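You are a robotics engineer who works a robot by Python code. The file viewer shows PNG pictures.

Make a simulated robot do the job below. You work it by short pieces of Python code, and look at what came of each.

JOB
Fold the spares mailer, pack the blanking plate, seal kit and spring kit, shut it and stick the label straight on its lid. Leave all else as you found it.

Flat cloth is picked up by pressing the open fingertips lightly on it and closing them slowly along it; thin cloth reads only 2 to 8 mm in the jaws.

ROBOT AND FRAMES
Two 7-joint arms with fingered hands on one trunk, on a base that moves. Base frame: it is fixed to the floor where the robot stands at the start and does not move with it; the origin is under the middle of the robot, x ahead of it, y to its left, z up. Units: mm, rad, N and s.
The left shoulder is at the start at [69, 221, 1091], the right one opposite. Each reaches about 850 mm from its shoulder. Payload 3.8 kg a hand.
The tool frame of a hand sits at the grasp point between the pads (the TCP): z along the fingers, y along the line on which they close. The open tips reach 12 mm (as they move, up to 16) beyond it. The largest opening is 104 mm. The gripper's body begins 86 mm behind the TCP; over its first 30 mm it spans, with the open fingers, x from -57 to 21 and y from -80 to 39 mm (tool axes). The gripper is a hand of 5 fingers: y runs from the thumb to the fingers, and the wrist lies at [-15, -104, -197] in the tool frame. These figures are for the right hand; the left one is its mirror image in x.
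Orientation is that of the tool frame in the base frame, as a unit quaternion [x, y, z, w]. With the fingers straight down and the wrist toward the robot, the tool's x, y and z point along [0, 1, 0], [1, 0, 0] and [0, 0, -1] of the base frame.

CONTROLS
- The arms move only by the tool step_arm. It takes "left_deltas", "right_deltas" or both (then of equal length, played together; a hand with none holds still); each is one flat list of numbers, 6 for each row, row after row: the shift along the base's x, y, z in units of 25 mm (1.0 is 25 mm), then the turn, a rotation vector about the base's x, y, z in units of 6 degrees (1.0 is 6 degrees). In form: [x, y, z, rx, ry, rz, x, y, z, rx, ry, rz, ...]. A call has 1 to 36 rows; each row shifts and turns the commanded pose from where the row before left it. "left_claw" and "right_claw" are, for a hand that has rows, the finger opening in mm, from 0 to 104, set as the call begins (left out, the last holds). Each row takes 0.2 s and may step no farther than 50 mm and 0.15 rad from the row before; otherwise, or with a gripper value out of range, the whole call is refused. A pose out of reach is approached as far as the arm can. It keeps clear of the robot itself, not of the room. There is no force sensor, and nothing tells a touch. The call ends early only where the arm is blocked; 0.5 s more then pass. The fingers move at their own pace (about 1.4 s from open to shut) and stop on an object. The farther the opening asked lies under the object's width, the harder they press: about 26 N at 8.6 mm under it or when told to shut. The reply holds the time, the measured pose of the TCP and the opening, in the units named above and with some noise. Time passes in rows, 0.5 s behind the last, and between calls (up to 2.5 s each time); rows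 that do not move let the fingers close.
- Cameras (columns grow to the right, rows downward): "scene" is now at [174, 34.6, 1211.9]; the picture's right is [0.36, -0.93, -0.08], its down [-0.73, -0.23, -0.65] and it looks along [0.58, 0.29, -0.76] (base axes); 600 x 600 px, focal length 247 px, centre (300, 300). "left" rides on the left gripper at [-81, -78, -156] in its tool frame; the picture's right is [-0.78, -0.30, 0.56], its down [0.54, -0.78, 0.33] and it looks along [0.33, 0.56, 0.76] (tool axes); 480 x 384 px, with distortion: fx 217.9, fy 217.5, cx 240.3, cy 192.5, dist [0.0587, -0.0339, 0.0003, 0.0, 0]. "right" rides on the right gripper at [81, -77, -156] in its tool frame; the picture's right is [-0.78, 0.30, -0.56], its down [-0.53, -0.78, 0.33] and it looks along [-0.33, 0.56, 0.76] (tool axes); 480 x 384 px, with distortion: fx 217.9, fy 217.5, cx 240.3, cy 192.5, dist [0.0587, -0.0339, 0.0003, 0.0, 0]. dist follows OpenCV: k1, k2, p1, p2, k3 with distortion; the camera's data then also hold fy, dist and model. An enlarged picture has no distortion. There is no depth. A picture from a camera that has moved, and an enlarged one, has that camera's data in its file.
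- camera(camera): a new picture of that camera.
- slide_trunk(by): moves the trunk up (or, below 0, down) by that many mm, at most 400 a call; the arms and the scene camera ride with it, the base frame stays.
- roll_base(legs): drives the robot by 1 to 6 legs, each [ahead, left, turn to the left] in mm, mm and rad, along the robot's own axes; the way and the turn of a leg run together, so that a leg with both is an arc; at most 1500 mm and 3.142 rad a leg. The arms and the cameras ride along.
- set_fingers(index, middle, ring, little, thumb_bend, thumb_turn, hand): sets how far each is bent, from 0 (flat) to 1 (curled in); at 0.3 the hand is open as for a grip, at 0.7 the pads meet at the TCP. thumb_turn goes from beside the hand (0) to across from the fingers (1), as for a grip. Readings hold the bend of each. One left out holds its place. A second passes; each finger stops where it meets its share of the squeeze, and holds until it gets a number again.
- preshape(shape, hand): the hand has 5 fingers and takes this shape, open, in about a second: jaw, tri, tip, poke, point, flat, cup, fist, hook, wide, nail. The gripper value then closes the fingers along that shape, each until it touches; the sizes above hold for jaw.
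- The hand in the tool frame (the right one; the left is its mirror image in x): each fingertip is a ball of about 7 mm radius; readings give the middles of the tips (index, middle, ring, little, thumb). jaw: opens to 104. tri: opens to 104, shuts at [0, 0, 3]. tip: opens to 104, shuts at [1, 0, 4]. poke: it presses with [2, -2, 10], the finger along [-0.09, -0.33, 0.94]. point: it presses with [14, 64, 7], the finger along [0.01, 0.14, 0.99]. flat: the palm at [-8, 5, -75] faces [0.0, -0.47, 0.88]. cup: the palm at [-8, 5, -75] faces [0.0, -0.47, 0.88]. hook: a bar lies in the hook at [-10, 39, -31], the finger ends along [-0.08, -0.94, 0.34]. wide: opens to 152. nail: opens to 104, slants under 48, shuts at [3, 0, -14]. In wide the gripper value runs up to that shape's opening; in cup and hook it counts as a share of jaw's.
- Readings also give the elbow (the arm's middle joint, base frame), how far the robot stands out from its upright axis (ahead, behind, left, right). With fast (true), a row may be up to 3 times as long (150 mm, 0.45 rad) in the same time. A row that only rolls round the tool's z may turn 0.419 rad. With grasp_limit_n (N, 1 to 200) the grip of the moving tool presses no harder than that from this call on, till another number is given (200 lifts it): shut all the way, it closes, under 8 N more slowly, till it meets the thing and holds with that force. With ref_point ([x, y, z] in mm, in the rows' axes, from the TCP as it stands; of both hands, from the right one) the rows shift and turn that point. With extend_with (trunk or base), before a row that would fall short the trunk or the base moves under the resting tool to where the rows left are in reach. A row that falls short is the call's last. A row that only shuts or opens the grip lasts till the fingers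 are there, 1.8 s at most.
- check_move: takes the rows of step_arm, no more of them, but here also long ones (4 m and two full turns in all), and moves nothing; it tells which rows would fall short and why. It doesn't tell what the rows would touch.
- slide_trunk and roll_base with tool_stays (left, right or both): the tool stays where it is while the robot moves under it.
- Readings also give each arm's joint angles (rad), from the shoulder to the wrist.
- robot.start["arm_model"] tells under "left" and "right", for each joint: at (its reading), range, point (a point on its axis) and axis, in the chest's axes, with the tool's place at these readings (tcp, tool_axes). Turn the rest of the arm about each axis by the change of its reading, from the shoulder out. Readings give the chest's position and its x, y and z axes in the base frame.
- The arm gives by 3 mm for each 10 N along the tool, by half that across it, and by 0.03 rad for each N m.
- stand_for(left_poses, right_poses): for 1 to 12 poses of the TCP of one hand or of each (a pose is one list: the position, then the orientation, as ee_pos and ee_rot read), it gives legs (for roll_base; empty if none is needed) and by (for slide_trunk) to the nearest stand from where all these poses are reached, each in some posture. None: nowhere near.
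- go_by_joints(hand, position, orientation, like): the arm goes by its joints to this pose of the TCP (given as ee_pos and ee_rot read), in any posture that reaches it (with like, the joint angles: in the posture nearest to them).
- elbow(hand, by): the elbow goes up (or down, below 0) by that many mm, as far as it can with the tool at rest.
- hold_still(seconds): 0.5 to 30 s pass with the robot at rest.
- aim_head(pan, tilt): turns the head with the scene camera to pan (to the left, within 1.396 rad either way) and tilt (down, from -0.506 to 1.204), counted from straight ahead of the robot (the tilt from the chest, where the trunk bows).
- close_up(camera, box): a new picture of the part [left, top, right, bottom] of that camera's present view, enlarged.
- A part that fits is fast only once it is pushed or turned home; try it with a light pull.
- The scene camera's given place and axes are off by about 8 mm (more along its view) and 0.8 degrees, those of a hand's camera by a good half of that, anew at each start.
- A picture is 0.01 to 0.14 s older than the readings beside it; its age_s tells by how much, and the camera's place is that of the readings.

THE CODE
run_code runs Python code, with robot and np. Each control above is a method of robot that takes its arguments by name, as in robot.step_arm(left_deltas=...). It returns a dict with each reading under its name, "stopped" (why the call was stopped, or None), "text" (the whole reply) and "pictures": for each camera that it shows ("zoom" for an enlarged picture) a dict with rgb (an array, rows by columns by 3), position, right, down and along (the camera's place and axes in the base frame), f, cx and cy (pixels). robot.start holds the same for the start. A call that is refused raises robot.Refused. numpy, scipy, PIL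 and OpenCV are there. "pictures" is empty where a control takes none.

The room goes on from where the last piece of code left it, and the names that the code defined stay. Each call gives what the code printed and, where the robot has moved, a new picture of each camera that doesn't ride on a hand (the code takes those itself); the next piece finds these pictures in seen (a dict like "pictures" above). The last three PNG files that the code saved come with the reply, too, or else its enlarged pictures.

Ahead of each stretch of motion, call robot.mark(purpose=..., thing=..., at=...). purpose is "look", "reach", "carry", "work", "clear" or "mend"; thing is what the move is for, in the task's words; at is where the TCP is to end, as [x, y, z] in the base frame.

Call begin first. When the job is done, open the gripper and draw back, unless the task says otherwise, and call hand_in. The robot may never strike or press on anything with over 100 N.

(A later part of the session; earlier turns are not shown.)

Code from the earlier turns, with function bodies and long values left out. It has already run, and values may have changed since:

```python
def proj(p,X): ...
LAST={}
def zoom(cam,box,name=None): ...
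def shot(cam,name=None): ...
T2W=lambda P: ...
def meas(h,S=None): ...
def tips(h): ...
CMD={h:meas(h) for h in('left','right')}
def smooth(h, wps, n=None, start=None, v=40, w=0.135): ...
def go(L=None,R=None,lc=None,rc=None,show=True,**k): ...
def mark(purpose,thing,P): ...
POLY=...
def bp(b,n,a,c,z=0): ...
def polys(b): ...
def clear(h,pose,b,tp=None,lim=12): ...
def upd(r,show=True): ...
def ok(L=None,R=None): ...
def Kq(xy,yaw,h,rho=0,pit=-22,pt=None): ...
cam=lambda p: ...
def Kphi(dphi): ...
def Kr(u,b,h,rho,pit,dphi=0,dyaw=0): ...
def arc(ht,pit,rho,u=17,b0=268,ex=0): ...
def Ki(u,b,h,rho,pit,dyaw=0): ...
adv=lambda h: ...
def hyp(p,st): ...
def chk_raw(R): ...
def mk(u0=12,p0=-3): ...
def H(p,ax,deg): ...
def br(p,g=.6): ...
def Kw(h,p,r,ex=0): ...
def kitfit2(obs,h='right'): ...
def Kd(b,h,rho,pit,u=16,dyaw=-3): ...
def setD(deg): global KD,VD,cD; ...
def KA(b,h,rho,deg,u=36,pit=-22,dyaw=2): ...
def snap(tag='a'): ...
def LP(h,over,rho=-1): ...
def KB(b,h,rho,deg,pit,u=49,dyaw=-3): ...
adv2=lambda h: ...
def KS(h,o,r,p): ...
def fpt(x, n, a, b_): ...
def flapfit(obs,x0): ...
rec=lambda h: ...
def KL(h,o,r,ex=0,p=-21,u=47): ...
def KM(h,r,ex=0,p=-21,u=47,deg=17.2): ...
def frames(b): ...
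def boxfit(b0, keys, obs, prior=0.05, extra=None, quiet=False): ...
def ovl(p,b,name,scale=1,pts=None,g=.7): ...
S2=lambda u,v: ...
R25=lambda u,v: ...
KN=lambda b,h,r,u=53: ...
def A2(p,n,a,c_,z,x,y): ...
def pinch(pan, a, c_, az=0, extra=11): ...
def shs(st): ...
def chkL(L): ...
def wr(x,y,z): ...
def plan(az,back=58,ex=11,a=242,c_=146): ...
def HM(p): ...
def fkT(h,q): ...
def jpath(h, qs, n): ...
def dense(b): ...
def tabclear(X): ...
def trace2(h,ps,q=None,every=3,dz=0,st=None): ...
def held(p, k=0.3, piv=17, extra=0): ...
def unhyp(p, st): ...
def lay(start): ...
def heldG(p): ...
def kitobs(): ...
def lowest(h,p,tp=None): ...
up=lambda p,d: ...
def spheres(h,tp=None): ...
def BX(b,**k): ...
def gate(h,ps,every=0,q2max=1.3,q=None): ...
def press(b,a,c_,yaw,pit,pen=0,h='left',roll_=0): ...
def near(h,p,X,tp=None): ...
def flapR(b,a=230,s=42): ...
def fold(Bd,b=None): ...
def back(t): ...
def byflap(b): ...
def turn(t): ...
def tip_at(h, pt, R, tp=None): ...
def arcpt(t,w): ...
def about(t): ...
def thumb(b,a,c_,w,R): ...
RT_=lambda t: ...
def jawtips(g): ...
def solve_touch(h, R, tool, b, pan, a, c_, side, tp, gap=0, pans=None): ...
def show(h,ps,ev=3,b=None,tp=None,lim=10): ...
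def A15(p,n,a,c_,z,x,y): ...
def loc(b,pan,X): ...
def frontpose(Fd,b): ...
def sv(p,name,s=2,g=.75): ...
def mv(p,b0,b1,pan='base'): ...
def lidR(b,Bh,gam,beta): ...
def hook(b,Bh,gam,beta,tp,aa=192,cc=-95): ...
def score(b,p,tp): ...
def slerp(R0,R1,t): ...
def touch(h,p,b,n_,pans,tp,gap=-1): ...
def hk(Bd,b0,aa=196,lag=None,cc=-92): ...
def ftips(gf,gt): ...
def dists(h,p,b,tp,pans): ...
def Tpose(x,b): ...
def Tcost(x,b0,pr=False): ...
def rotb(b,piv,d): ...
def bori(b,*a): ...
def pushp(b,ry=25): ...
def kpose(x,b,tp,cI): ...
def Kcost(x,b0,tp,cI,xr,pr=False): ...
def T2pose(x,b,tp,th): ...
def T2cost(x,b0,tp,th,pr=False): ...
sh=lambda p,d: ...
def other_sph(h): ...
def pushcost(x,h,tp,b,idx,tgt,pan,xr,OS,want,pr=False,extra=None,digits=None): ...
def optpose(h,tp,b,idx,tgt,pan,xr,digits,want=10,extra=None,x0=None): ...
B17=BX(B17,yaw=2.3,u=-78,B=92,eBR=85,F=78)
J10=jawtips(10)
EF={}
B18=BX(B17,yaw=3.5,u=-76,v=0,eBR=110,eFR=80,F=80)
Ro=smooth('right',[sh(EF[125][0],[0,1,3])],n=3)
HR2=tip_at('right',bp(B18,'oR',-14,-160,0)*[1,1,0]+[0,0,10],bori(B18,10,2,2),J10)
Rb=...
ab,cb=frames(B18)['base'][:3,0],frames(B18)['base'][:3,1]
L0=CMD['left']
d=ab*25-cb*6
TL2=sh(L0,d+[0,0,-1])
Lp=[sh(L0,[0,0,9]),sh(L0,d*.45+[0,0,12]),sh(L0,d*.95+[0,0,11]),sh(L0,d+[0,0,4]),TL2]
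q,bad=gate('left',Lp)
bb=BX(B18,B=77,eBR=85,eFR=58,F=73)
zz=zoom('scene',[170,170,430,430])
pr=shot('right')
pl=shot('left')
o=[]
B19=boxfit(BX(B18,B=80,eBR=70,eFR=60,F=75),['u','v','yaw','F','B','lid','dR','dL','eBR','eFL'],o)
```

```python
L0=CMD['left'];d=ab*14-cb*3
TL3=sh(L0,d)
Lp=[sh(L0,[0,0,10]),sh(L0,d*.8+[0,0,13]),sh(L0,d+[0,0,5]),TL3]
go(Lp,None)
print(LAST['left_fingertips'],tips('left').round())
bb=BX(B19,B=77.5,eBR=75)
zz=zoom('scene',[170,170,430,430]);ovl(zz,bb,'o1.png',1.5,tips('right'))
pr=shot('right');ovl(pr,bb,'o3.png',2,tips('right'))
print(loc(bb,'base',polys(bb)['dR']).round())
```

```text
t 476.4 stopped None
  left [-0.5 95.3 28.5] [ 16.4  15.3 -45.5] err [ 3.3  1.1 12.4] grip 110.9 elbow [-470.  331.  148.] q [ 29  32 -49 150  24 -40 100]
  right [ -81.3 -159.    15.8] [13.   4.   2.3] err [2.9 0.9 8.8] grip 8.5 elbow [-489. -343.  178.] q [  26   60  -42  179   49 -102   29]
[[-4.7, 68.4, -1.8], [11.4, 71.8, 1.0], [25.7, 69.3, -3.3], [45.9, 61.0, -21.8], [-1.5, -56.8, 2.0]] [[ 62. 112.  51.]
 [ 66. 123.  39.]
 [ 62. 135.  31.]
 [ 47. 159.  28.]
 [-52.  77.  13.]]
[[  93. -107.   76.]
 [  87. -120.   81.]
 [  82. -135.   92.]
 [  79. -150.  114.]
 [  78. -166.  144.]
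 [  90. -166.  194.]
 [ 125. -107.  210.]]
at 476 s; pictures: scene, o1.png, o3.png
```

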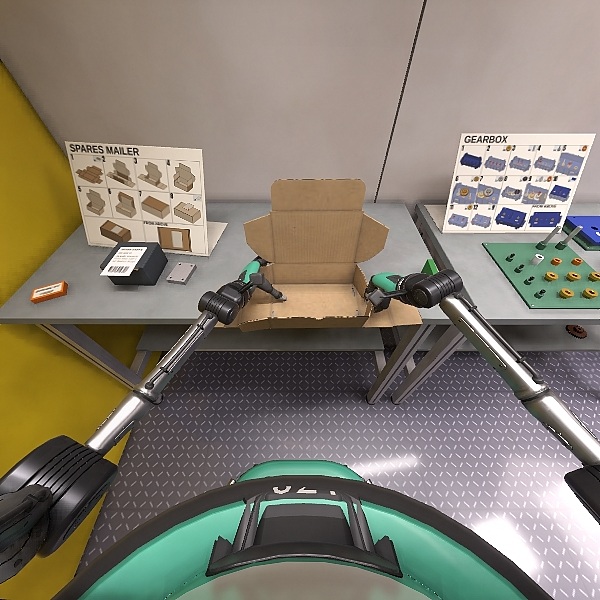

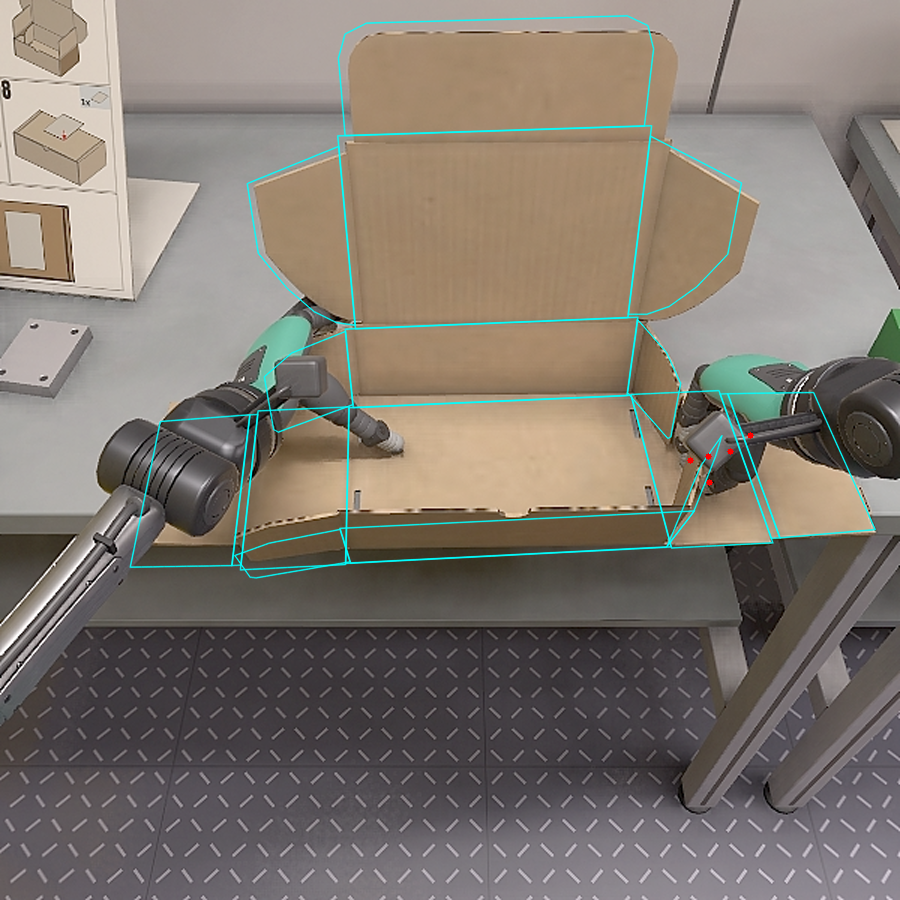

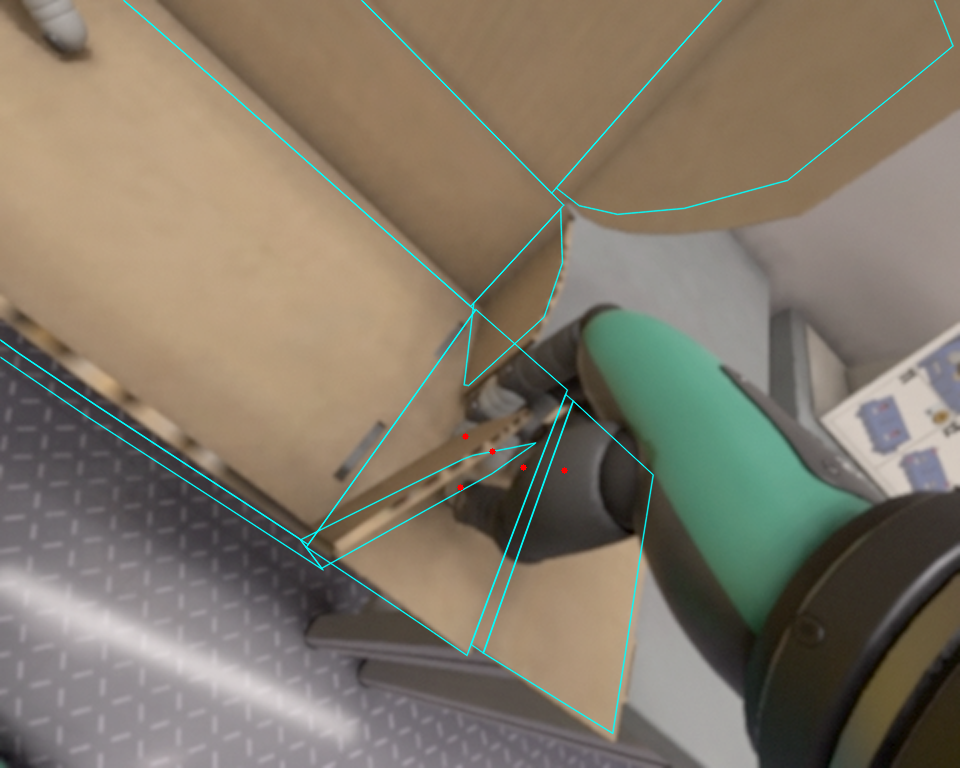

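```python
o=[]
A15(zz,'iL',-70,274,0,128,545);A15(zz,'iR',-70,-274,0,875,534)
A15(zz,'lid',299,107.5,0,345,141);A15(zz,'lid',299,-107.5,0,671,139);A15(zz,'dR',268,-173.5,0,759,204);A15(zz,'dR',216,-173.5,0,741,272);A15(zz,'dL',268,173.5,0,253,186);A15(zz,'dL',216,173.5,0,264,254)
A15(zz,'F',-151,0,0,514,510);A15(zz,'eFL',-133,186.5,0,237,535);A15(zz,'F',-151,115.5,0,338,513)
A15(zz,'base',40,-112,0,635,424);A15(zz,'base',-40,-112,0,649,498);A15(zz,'oR',-77,-194.5,0,770,545)
A2(pr,'base',-40,-112,0,361,450);A2(pr,'dR',216,-173.5,0,800,214);A2(pr,'iR',-70,-274,0,615,742);A2(pr,'F',-151,-115.5,0,331,555)
B20=boxfit(BX(B19,yaw=1),['u','v','yaw','F','B','lid','dR','dL','eFL'],o)
print(loc(B20,'base',polys(B20)['dR']).round(),loc(B20,'B',tips('left')).round(),loc(B20,'base',tips('left'))[4])
z1=zoom('left',[140,110,280,250]);sv(z1,'o1.png',1.3,.5)
z2=zoom('scene',[235,245,295,305]);sv(z2,'o2.png',1.3,.6)
```

```text
{'u': -66.1, 'v': -5.7, 'yaw': 1.3, 'F': 74.9, 'B': 88.1, 'lid': -5.7, 'dR': 28.6, 'dL': -1.4, 'eFL': -6.3}
res [4.6 1.2 1.5 0.4 0.3 0.3 1.1 1.2 1.  1.  0.5 0.3 4.1 2.2 1.4 1.  2.1 2.3]
[[  79. -108.   78.]
 [  72. -120.   82.]
 [  66. -134.   93.]
 [  60. -150.  114.]
 [  56. -165.  144.]
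 [  63. -165.  195.]
 [  97. -108.  215.]] [[127. 115. -53.]
 [116. 125. -58.]
 [108. 138. -54.]
 [104. 162. -40.]
 [ 86.  83.  61.]] [15.6 82.9 11.8]
at 476 s; pictures: o1.png, o2.png
```

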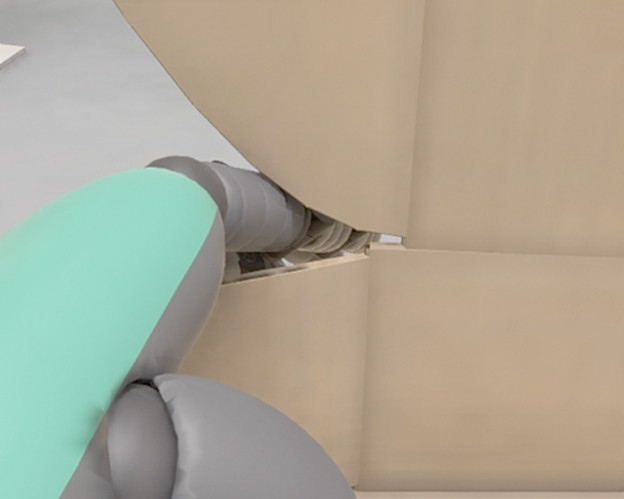

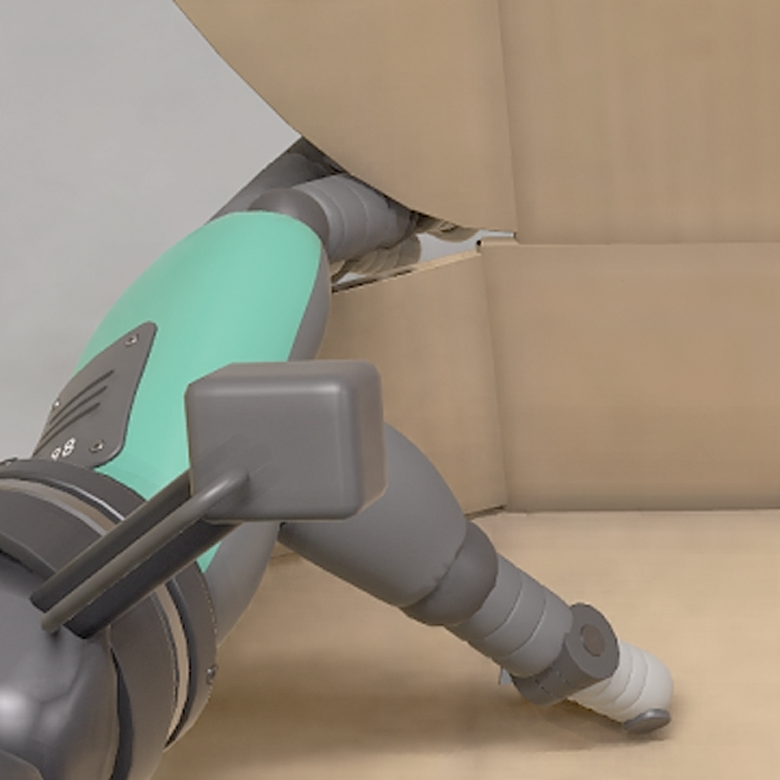

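```python
r=robot.set_fingers(index=.5,middle=.52,ring=.6,little=.78,hand='left');upd(r,False)
r=robot.hold_still(seconds=.8);upd(r)
print(LAST['left_fingertips'],LAST['left_bend'],loc(B20,'base',tips('left')).round())
bb=BX(B20,B=77.5,lid=0,eBR=72,eBL=45)
zz=zoom('scene',[170,170,430,430]);ovl(zz,bb,'o1.png',1.5,tips('left'))
pr=shot('right');ovl(pr,bb,'o3.png',2,tips('right'))
pl=shot('left');ovl(pl,bb,'o2.png',2,tips('left'))
```

```text
t 478.3 stopped None
  left [ 0.7 96.2 29.3] [ 16.7  15.5 -45.6] err [ 4.5  2.  13.2] grip 101.7 elbow [-470.  331.  148.] q [ 29  32 -49 150  24 -40 100]
  right [ -81.9 -159.5   15.8] [13.   4.   2.3] err [2.3 0.4 8.8] grip 9.6 elbow [-489. -343.  178.] q [  26   60  -42  179   49 -102   29]
[[-8.1, 58.0, 3.2], [10.8, 31.0, 3.9], [27.0, 49.3, 1.7], [41.0, 10.0, -13.1], [-0.5, -59.2, 0.9]] [0.3, 0.52, 0.37, 0.7, 0.38, 0.98] [[124. 107.  47.]
 [ 99. 114.  26.]
 [115. 132.  21.]
 [ 73. 141.  11.]
 [ 14.  84.  12.]]
at 478 s; pictures: scene, o1.png, o3.png, o2.png
```

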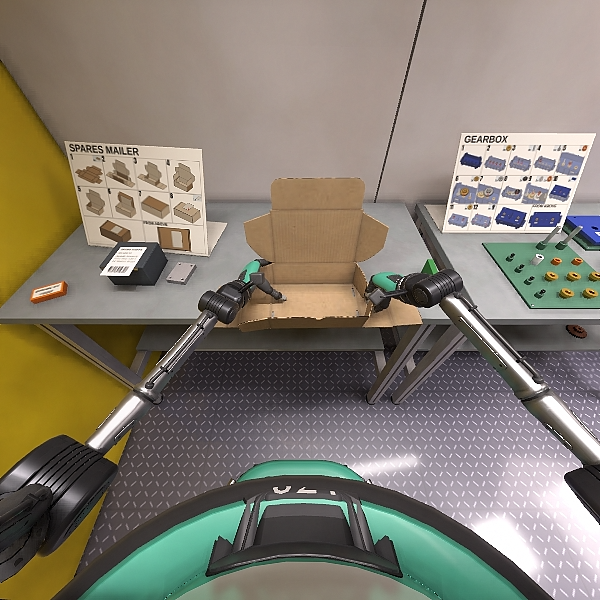

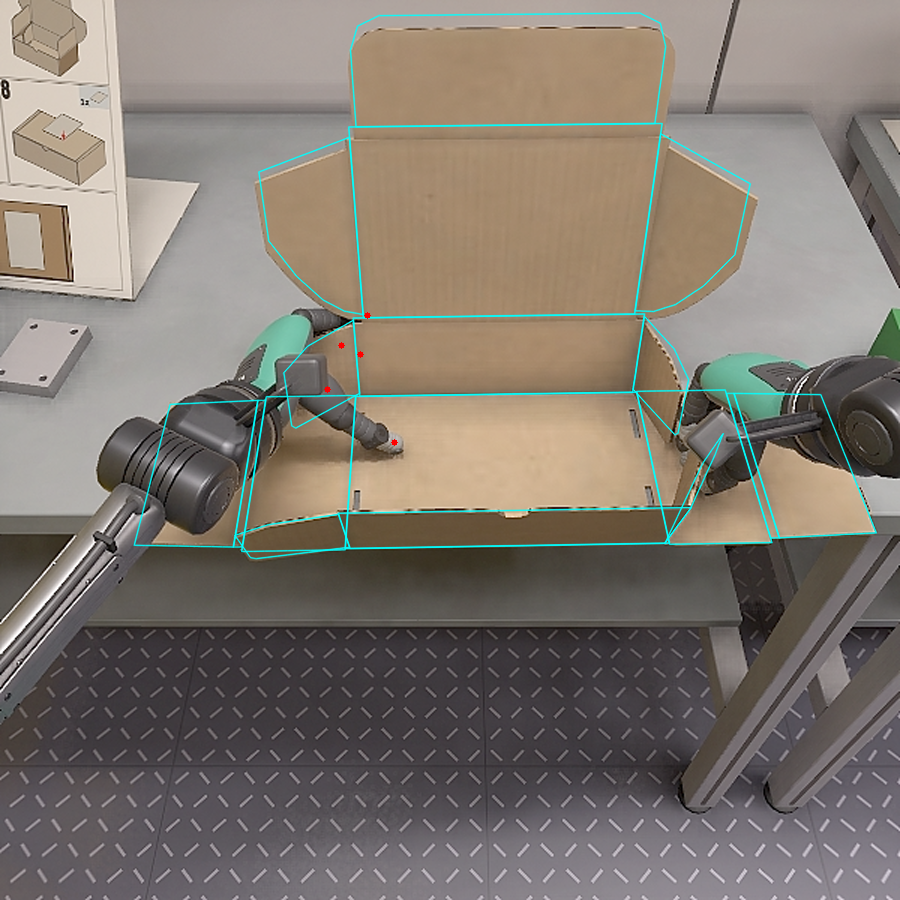

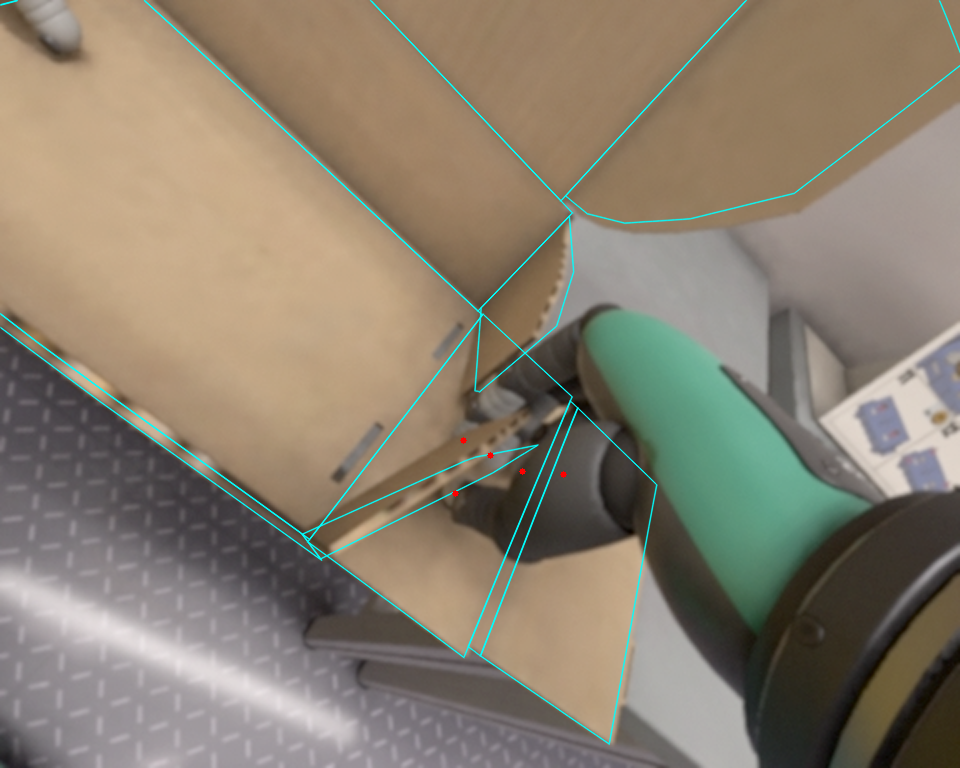

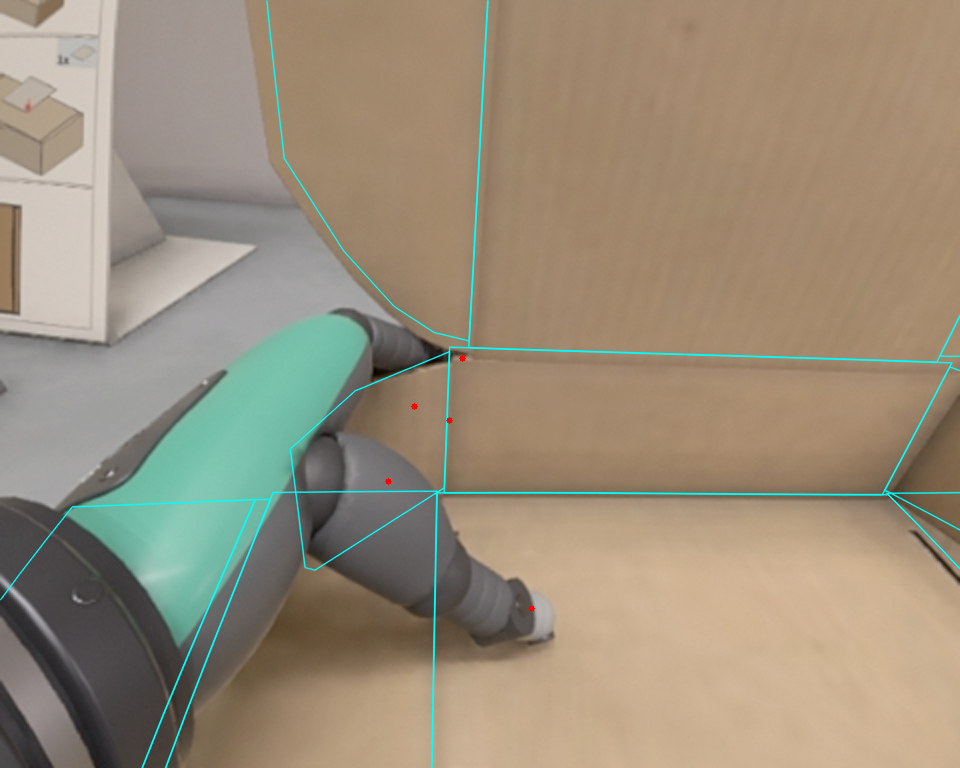

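```python
r=robot.hold_still(seconds=1.5);upd(r)
print(LAST['left_fingertips'],LAST['left_bend'],loc(B20,'base',tips('left')).round())
zz=zoom('scene',[170,170,430,430]);sv(zz,'o1.png',2,.8)
pr=shot('right');sv(pr,'o3.png',2)
z2=zoom('scene',[235,245,295,305]);sv(z2,'o2.png',1.3,.6)
```

```text
t 479.8 stopped None
  left [ 1.1 96.2 29.4] [ 16.5  15.4 -45.3] err [ 5.   2.  13.3] grip 102.2 elbow [-470.  331.  148.] q [ 29  32 -49 149  24 -40 100]
  right [ -79.6 -160.1   16.3] [13.   4.   2.3] err [ 4.7 -0.2  9.3] grip 9.7 elbow [-489. -343.  178.] q [  26   60  -42  179   49 -102   29]
[[-8.1, 58.0, 3.2], [10.8, 31.0, 3.9], [25.7, 48.4, 1.8], [41.0, 10.0, -13.1], [-0.5, -59.2, 0.9]] [0.3, 0.52, 0.38, 0.7, 0.38, 0.98] [[125. 107.  47.]
 [100. 114.  26.]
 [115. 130.  22.]
 [ 74. 141.  11.]
 [ 15.  85.  12.]]
at 480 s; pictures: scene, o1.png, o3.png, o2.png
```

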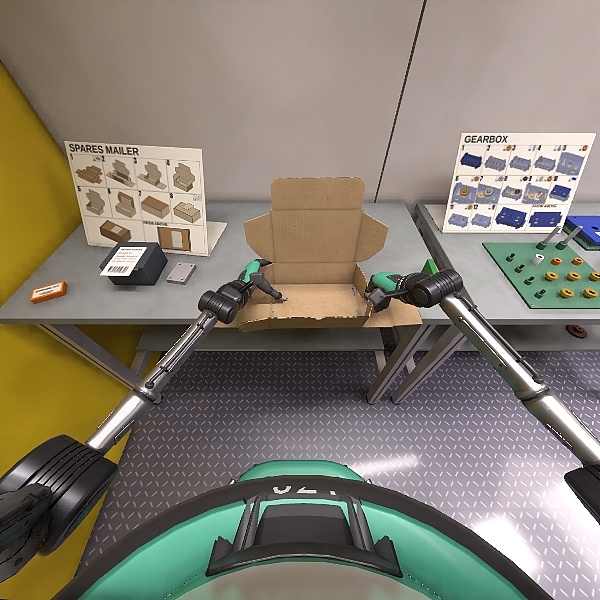

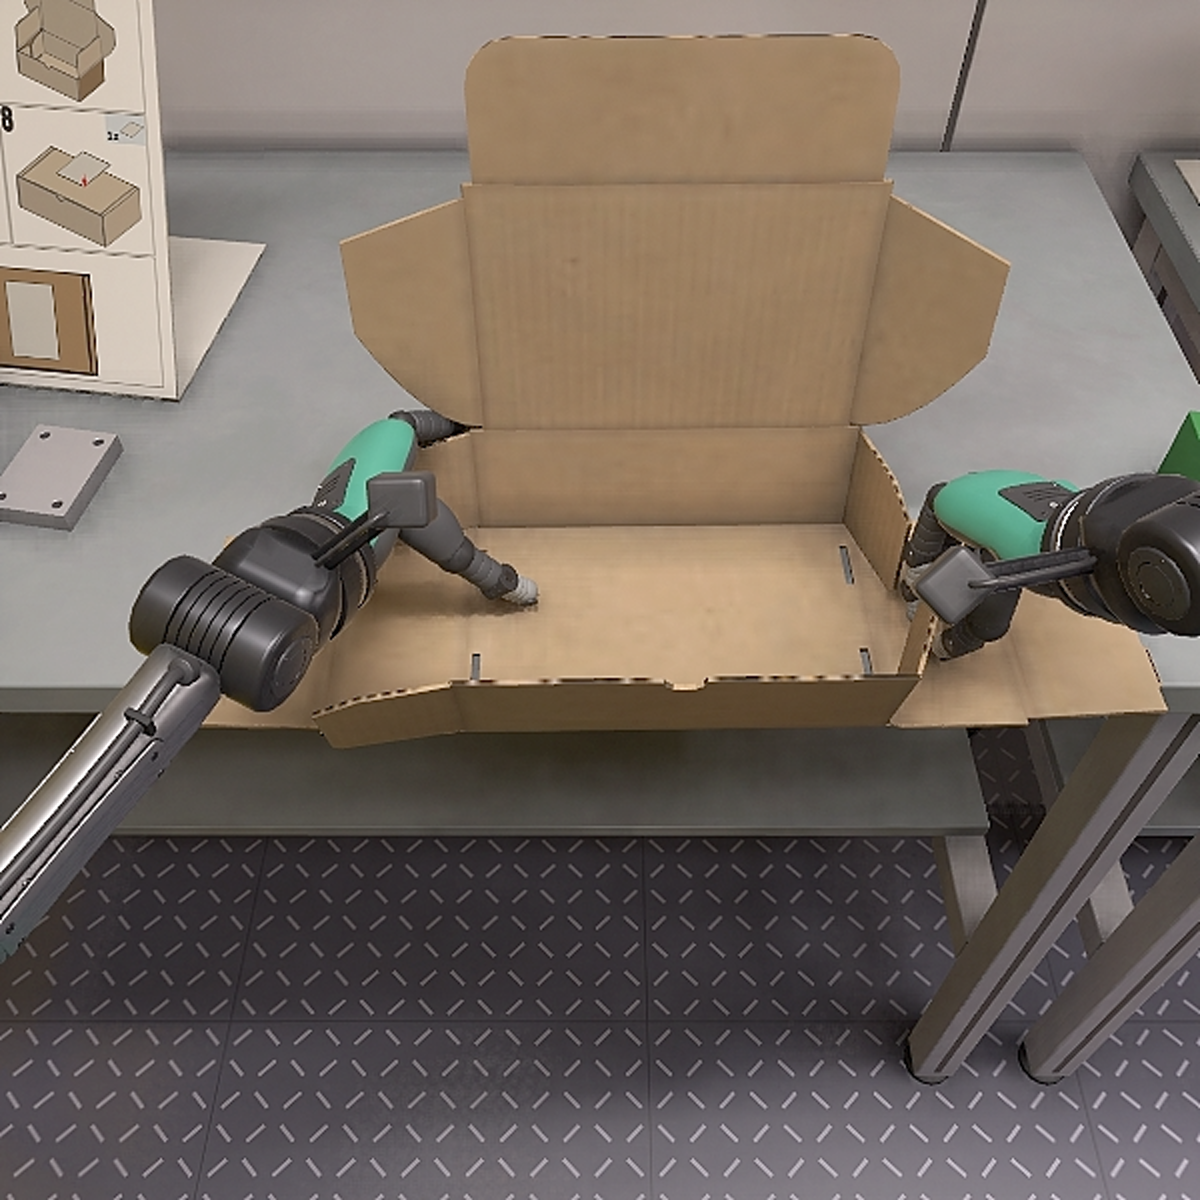

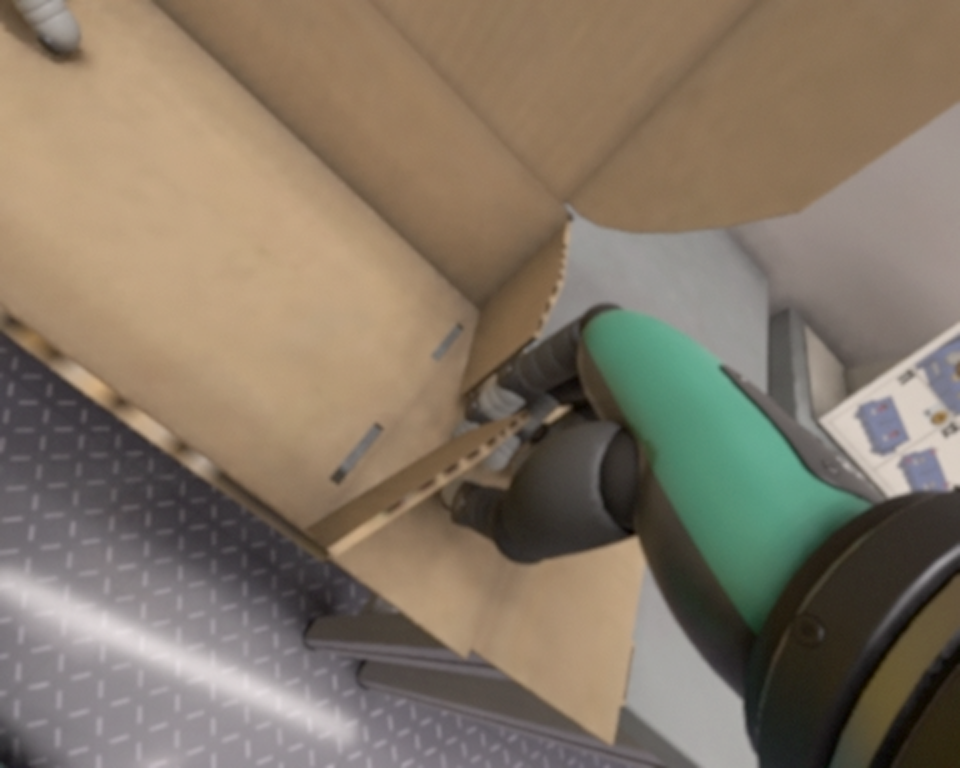

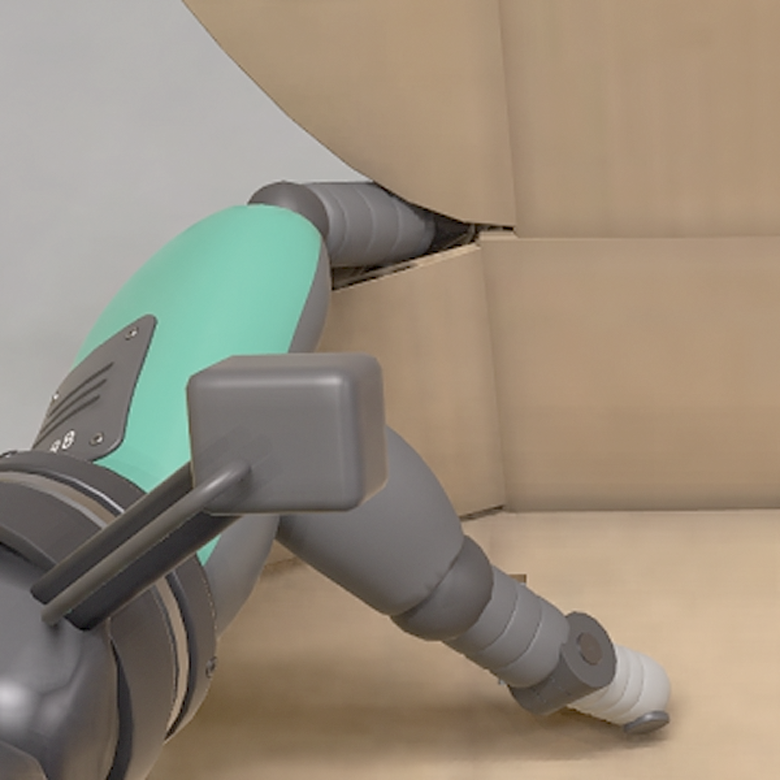

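```python
import inspect
zz=zoom('scene',[170,170,430,430]);pl=shot('left');pr=shot('right')
sv(zz,'a.png',2);sv(pl,'b.png',2);sv(pr,'c.png',2)
print(LAST.keys())
```

```text
dict_keys(['stopped', 't', 'left_ee_pos', 'left_ee_rot', 'left_grip_width', 'left_shape', 'left_bend', 'left_fingertips', 'left_joint angles', 'left_elbow', 'right_ee_pos', 'right_ee_rot', 'right_grip_width', 'right_shape', 'right_bend', 'right_fingertips', 'right_joint angles', 'right_elbow', 'trunk travel left (down, up)', 'robot x, y, heading', 'stands out', 'chest position', 'chest axes', 'head pan, tilt', 'arm_model', "left joints allow a turn about the tool's z of", "right joints allow a turn about the tool's z of", 'stopped in row 9 (right hand)', 'stopped in row 6 (left hand)', 'left hand out of reach, approached as far as the arm can', 'right hand out of reach, approached as far as the arm can', 'cut short', 'stopped in row 3 (right hand)'])
at 480 s; pictures: a.png, b.png, c.png
```

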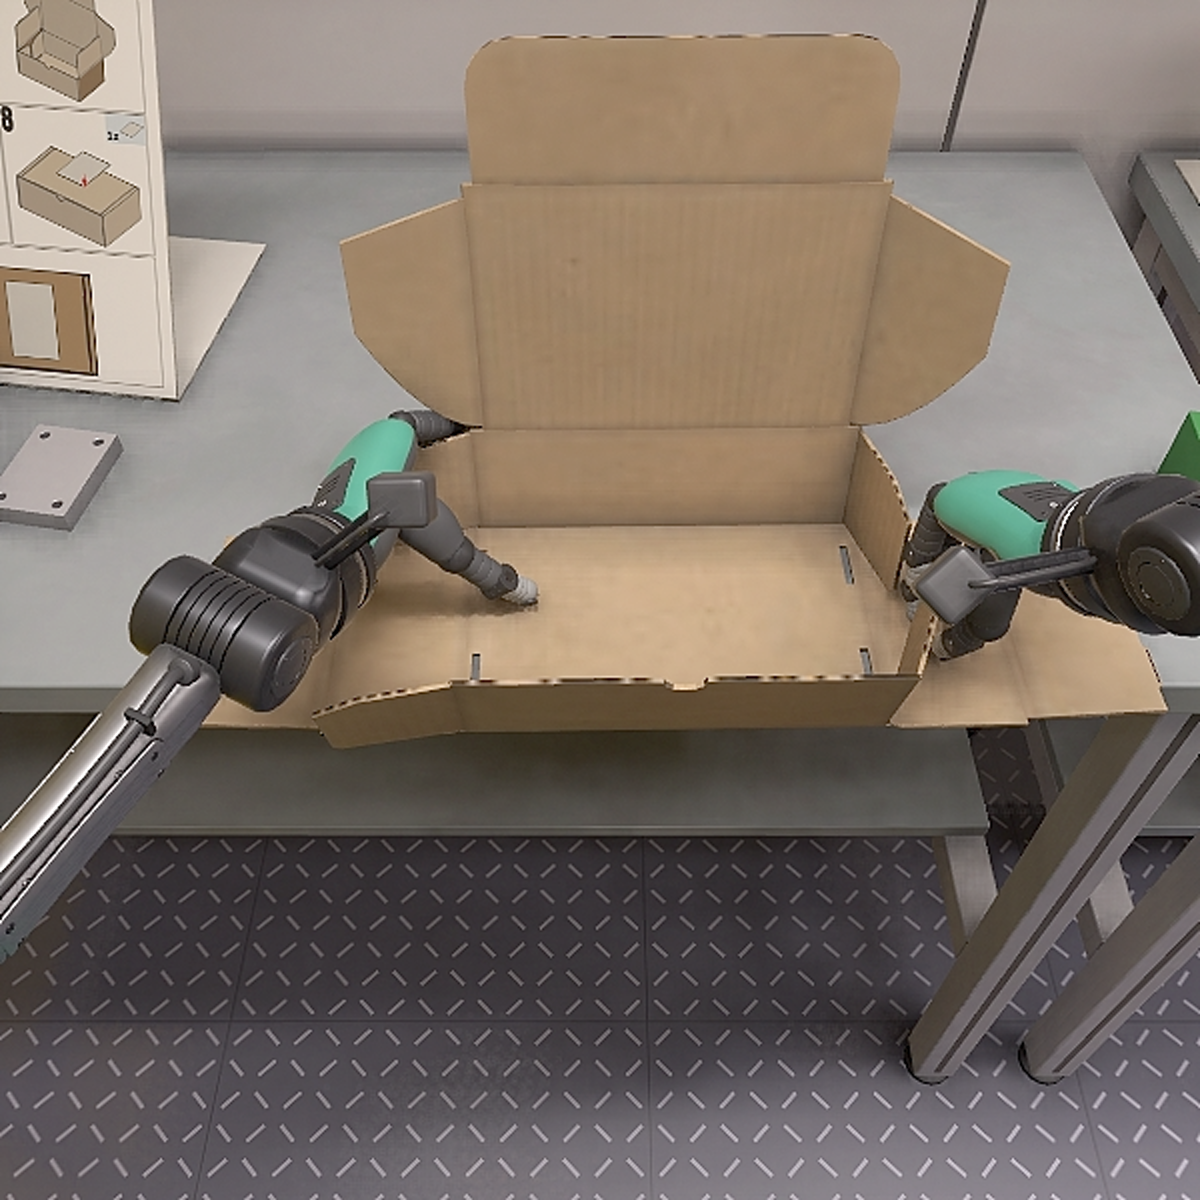

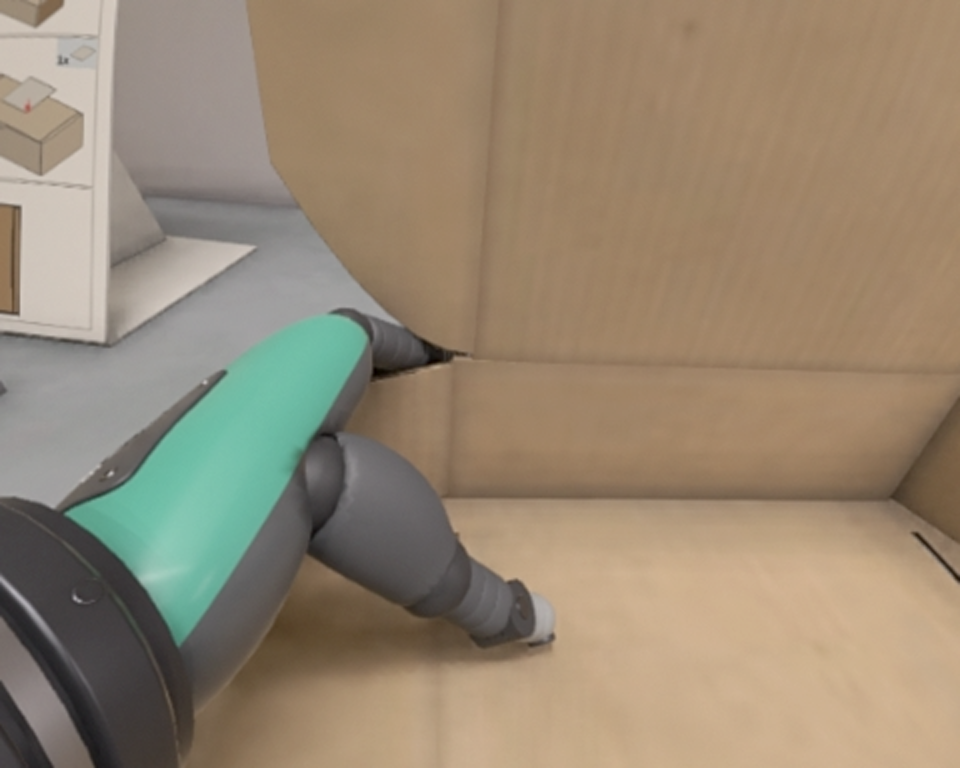

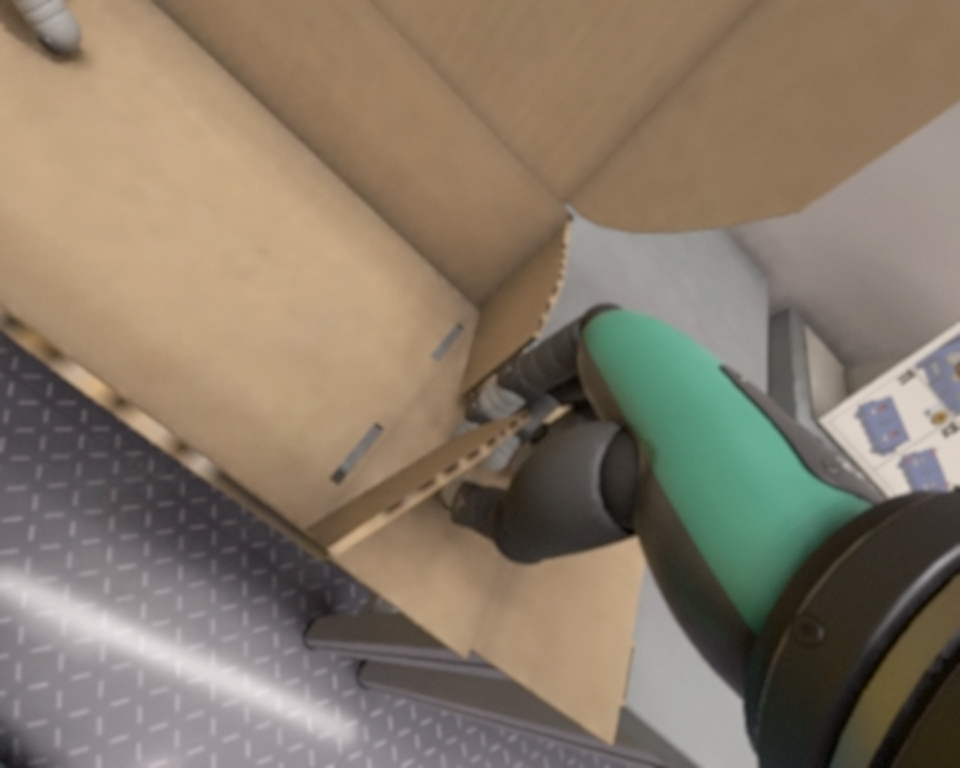

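```python
for k,v in POLY.items(): print(k,np.array(v).round(1).tolist())
o=[]
A2(zz,'lid',299,107.5,0,462,184);A2(zz,'lid',299,-107.5,0,891,182)
A2(zz,'dR',268,-173.5,0,1009,266);A2(zz,'dR',216,-173.5,0,987,358);A2(zz,'dL',268,173.5,0,340,243);A2(zz,'dL',216,173.5,0,354,335)
A2(zz,'iR',-70,-273,0,1167,711);A2(zz,'base',40,-112,1.3,847,563);A2(zz,'base',-40,-112,1.3,866,662);A2(zz,'F',-151,0,0,685,682)
A2(zz,'B',151,-115.5,0,860,428);A2(zz,'B',151,115.5,0,470,432);A2(zz,'base',75,-114,1.3,843,524)
A2(zz,'F',-151,-115.5,0,921,676);A2(zz,'F',-151,115.5,0,452,683);A2(zz,'oR',-77,-194.5,0,1028,722)
A2(pl,'base',75,-114,1.3,890,498);A2(pl,'B',151,115.5,0,455,362);A2(pl,'dL',216,173.5,0,272,160)
A2(pr,'base',75,-114,1.3,478,305);A2(pr,'B',151,-115.5,0,568,207);A2(pr,'base',40,-112,1.3,448,342);A2(pr,'base',-40,-112,1.3,357,452)
A2(pr,'dR',216,-173.5,0,802,212);A2(pr,'iR',-70,-273,0,613,745);A2(pr,'oR',-77,-194.5,0,470,655);A2(pr,'F',-151,-115.5,0,328,556)
B21=boxfit(B20,['u','v','yaw','F','B','lid','dL','dR'],o)
for a,c in[(268,-173.5),(216,-173.5),(180,-150)]: print(loc(B21,'base',bp(B21,'dR',a,c)).round(1))
ovl(zz,B21,'a.png',2);ovl(pl,B21,'b.png',2);ovl(pr,B21,'c.png',2)
```

```text
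base [[-76, -119], [-76, 119], [76, 119], [76, -119]]
F [[-76.0, -115.5], [-76.0, 115.5], [-151.0, 115.5], [-151.0, -115.5]]
B [[76.0, -115.5], [76.0, 115.5], [151.0, 115.5], [151.0, -115.5]]
lid [[151.0, -107.5], [151.0, 107.5], [299.0, 107.5], [299.0, -107.5]]
tuck [[299.0, -102.5], [299.0, 102.5], [348.0, 102.5], [362.0, 97.0], [368.0, 83.0], [368.0, -83.0], [362.0, -97.0], [348.0, -102.5]]
dL [[154.0, 107.5], [157.0, 122.0], [167.0, 138.0], [187.0, 156.0], [216.0, 173.5], [268.0, 173.5], [292.0, 107.5]]
eBL [[79.0, 115.5], [79.0, 183.0], [83.0, 186.5], [133.0, 186.5], [145.5, 162.0], [149.0, 115.5]]
eFL [[-79.0, 115.5], [-79.0, 183.0], [-83.0, 186.5], [-133.0, 186.5], [-145.5, 162.0], [-149.0, 115.5]]
oL [[-77.0, 119.0], [-77.0, 194.5], [77.0, 194.5], [77.0, 119.0]]
sL [[-73.0, 194.5], [-73.0, 201.0], [73.0, 201.0], [73.0, 194.5]]
iL [[-73, 201], [-70, 274], [70, 274], [73, 201]]
dR [[154.0, -107.5], [157.0, -122.0], [167.0, -138.0], [187.0, -156.0], [216.0, -173.5], [268.0, -173.5], [292.0, -107.5]]
eBR [[79.0, -115.5], [79.0, -183.0], [83.0, -186.5], [133.0, -186.5], [145.5, -162.0], [149.0, -115.5]]
eFR [[-79.0, -115.5], [-79.0, -183.0], [-83.0, -186.5], [-133.0, -186.5], [-145.5, -162.0], [-149.0, -115.5]]
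oR [[-77.0, -119.0], [-77.0, -194.5], [77.0, -194.5], [77.0, -119.0]]
sR [[-73.0, -194.5], [-73.0, -201.0], [73.0, -201.0], [73.0, -194.5]]
iR [[-73, -201], [-70, -274], [70, -274], [73, -201]]
{'u': -65.4, 'v': -6.1, 'yaw': 1.3, 'F': 75.4, 'B': 86.4, 'lid': -4.9, 'dL': -2.5, 'dR': 29.1}
res [0.7 1.1 0.8 0.1 0.4 1.  1.  0.4 4.  2.4 1.8 1.2 1.2 1.2 0.4 1.  4.1 2.5 0.8 2.1 6.7 0.7 0.1 2.6 2.8 2.7 0.8]
[[  66.4 -165.2  195.3]]
[[  58.6 -165.2  143.9]]
[[  64.6 -144.6  106.6]]
at 480 s; pictures: a.png, b.png, c.png
```

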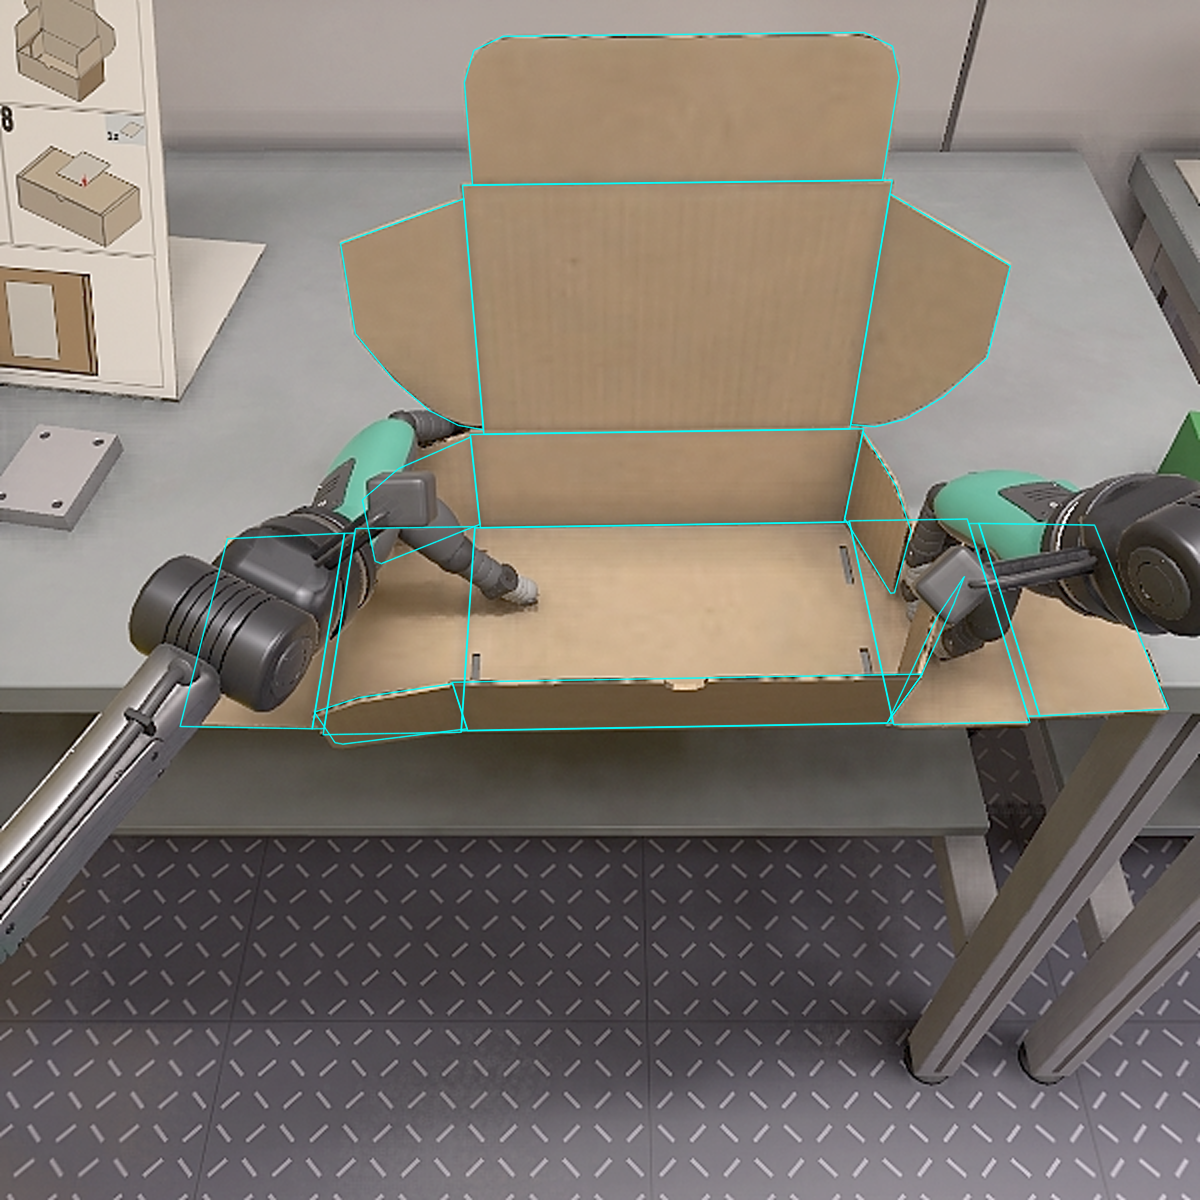

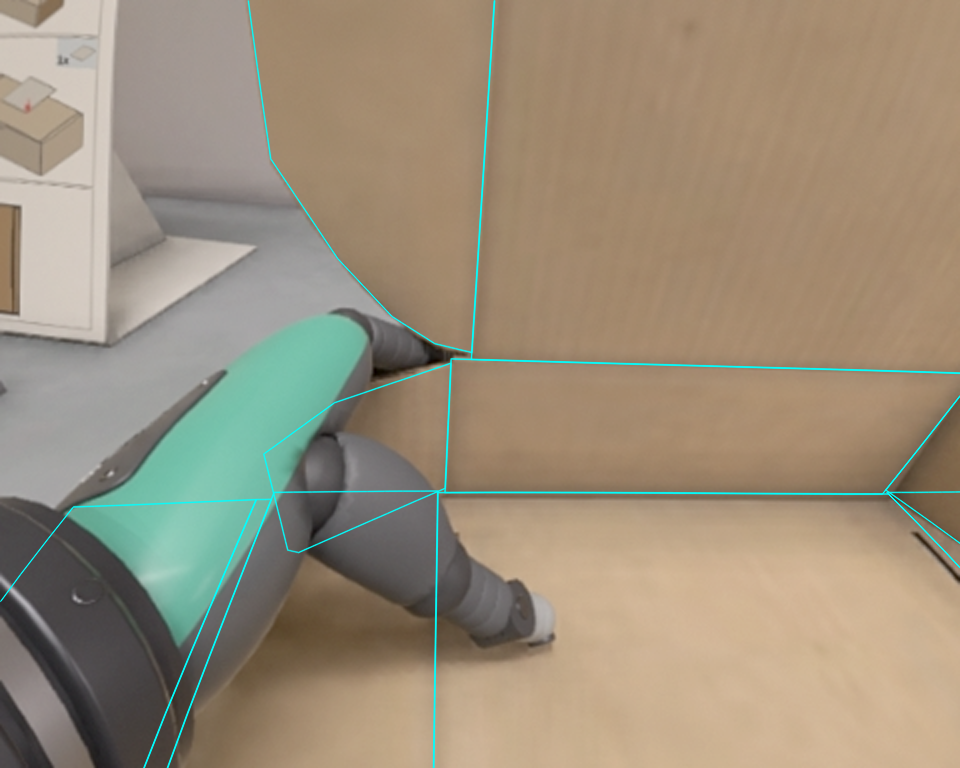

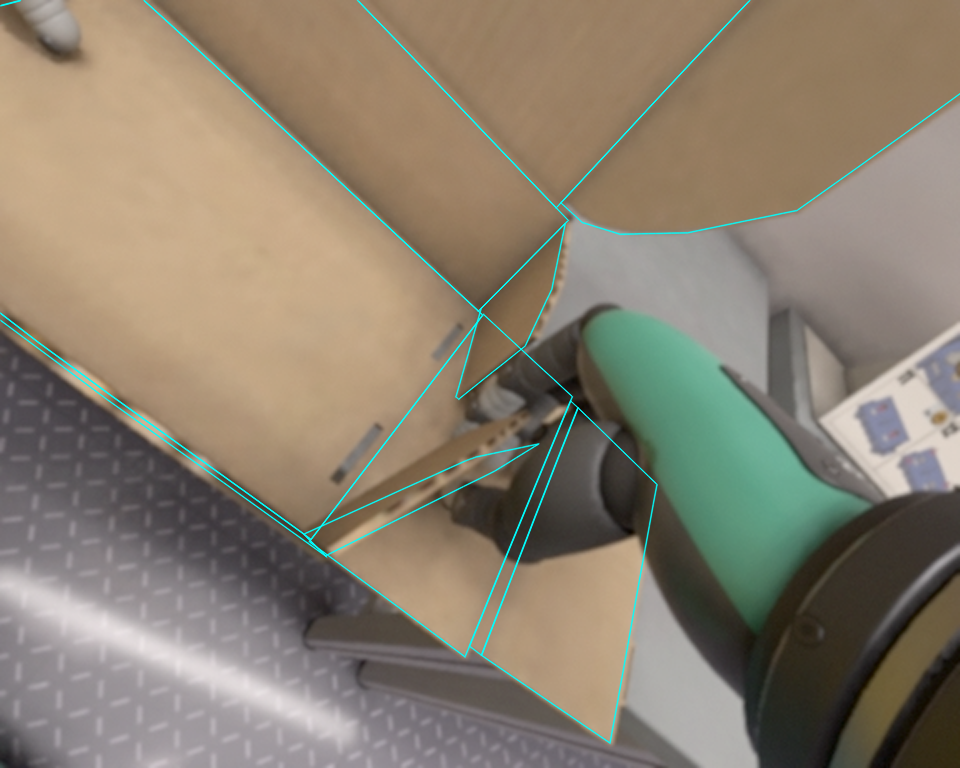

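```python
z1=zoom('left',[150,130,270,226]);z2=zoom('scene',[235,245,295,305])
for e in (5,12,20):
    b=BX(B21,eBL=e);print(e,proj(pl,T2W(bp(b,'eBL',147,140)))*2,proj(pl,T2W(bp(b,'eBL',145.5,162)))*2, clear('left',meas('left'),b,lim=8))
print(LAST['left_bend'],loc(B21,'base',tips('left')).round(0))
ovl(z1,BX(B21,eBL=12),'a.png',2);ovl(z2,BX(B21,eBL=12),'b.png',1.5)
n,X,r=spheres('left');P,R=meas('left');X=loc(B21,'base',X@R.T+P)
for nm in ['index','middle','ring','little','palm']:
    print(nm,[tuple(x.round().astype(int).tolist()) for k,x in zip(n,X) if k==nm][::2])
```

```text
5 [[387.8 368.7]] [[328.4 373. ]] {'base': ('thumbtip', 3.3), 'dL': ('index', -4.4), 'eBL': ('little', -9.6), 'oL': ('littletip', 3.0), 'table': ('littletip', 5.5)}
12 [[388.2 372.7]] [[327.5 381.1]] {'base': ('thumbtip', 3.3), 'dL': ('index', -4.4), 'eBL': ('littletip', -6.4), 'oL': ('littletip', 3.0), 'table': ('littletip', 5.5)}
20 [[389.8 377.3]] [[328.8 390.6]] {'base': ('thumbtip', 3.3), 'dL': ('index', -4.4), 'eBL': ('palm', -3.7), 'oL': ('littletip', 3.0), 'table': ('littletip', 5.5)}
[0.3, 0.52, 0.38, 0.7, 0.38, 0.98] [[124. 108.  47.]
 [ 99. 114.  26.]
 [115. 131.  22.]
 [ 73. 142.  11.]
 [ 14.  85.  12.]]
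index [(124, 108, 47), (120, 119, 60), (113, 130, 71), (103, 138, 81), (90, 145, 89), (75, 150, 95)]
middle [(99, 114, 26), (103, 127, 40), (102, 138, 52), (98, 148, 62), (88, 157, 72), (75, 164, 80)]
ring [(115, 131, 22), (114, 144, 35), (111, 156, 46), (103, 165, 55), (91, 173, 62), (75, 179, 67)]
little [(73, 142, 11), (80, 152, 21), (82, 163, 31), (81, 172, 39), (76, 182, 48), (66, 190, 55)]
palm [(57, 154, 99), (28, 159, 99), (-1, 164, 99), (-29, 169, 100), (43, 170, 86), (14, 173, 88), (-15, 176, 91), (56, 182, 70), (28, 182, 76), (-1, 183, 81), (-29, 184, 86), (38, 195, 64), (11, 193, 70), (-16, 191, 77)]
at 480 s; pictures: a.png, b.png
```

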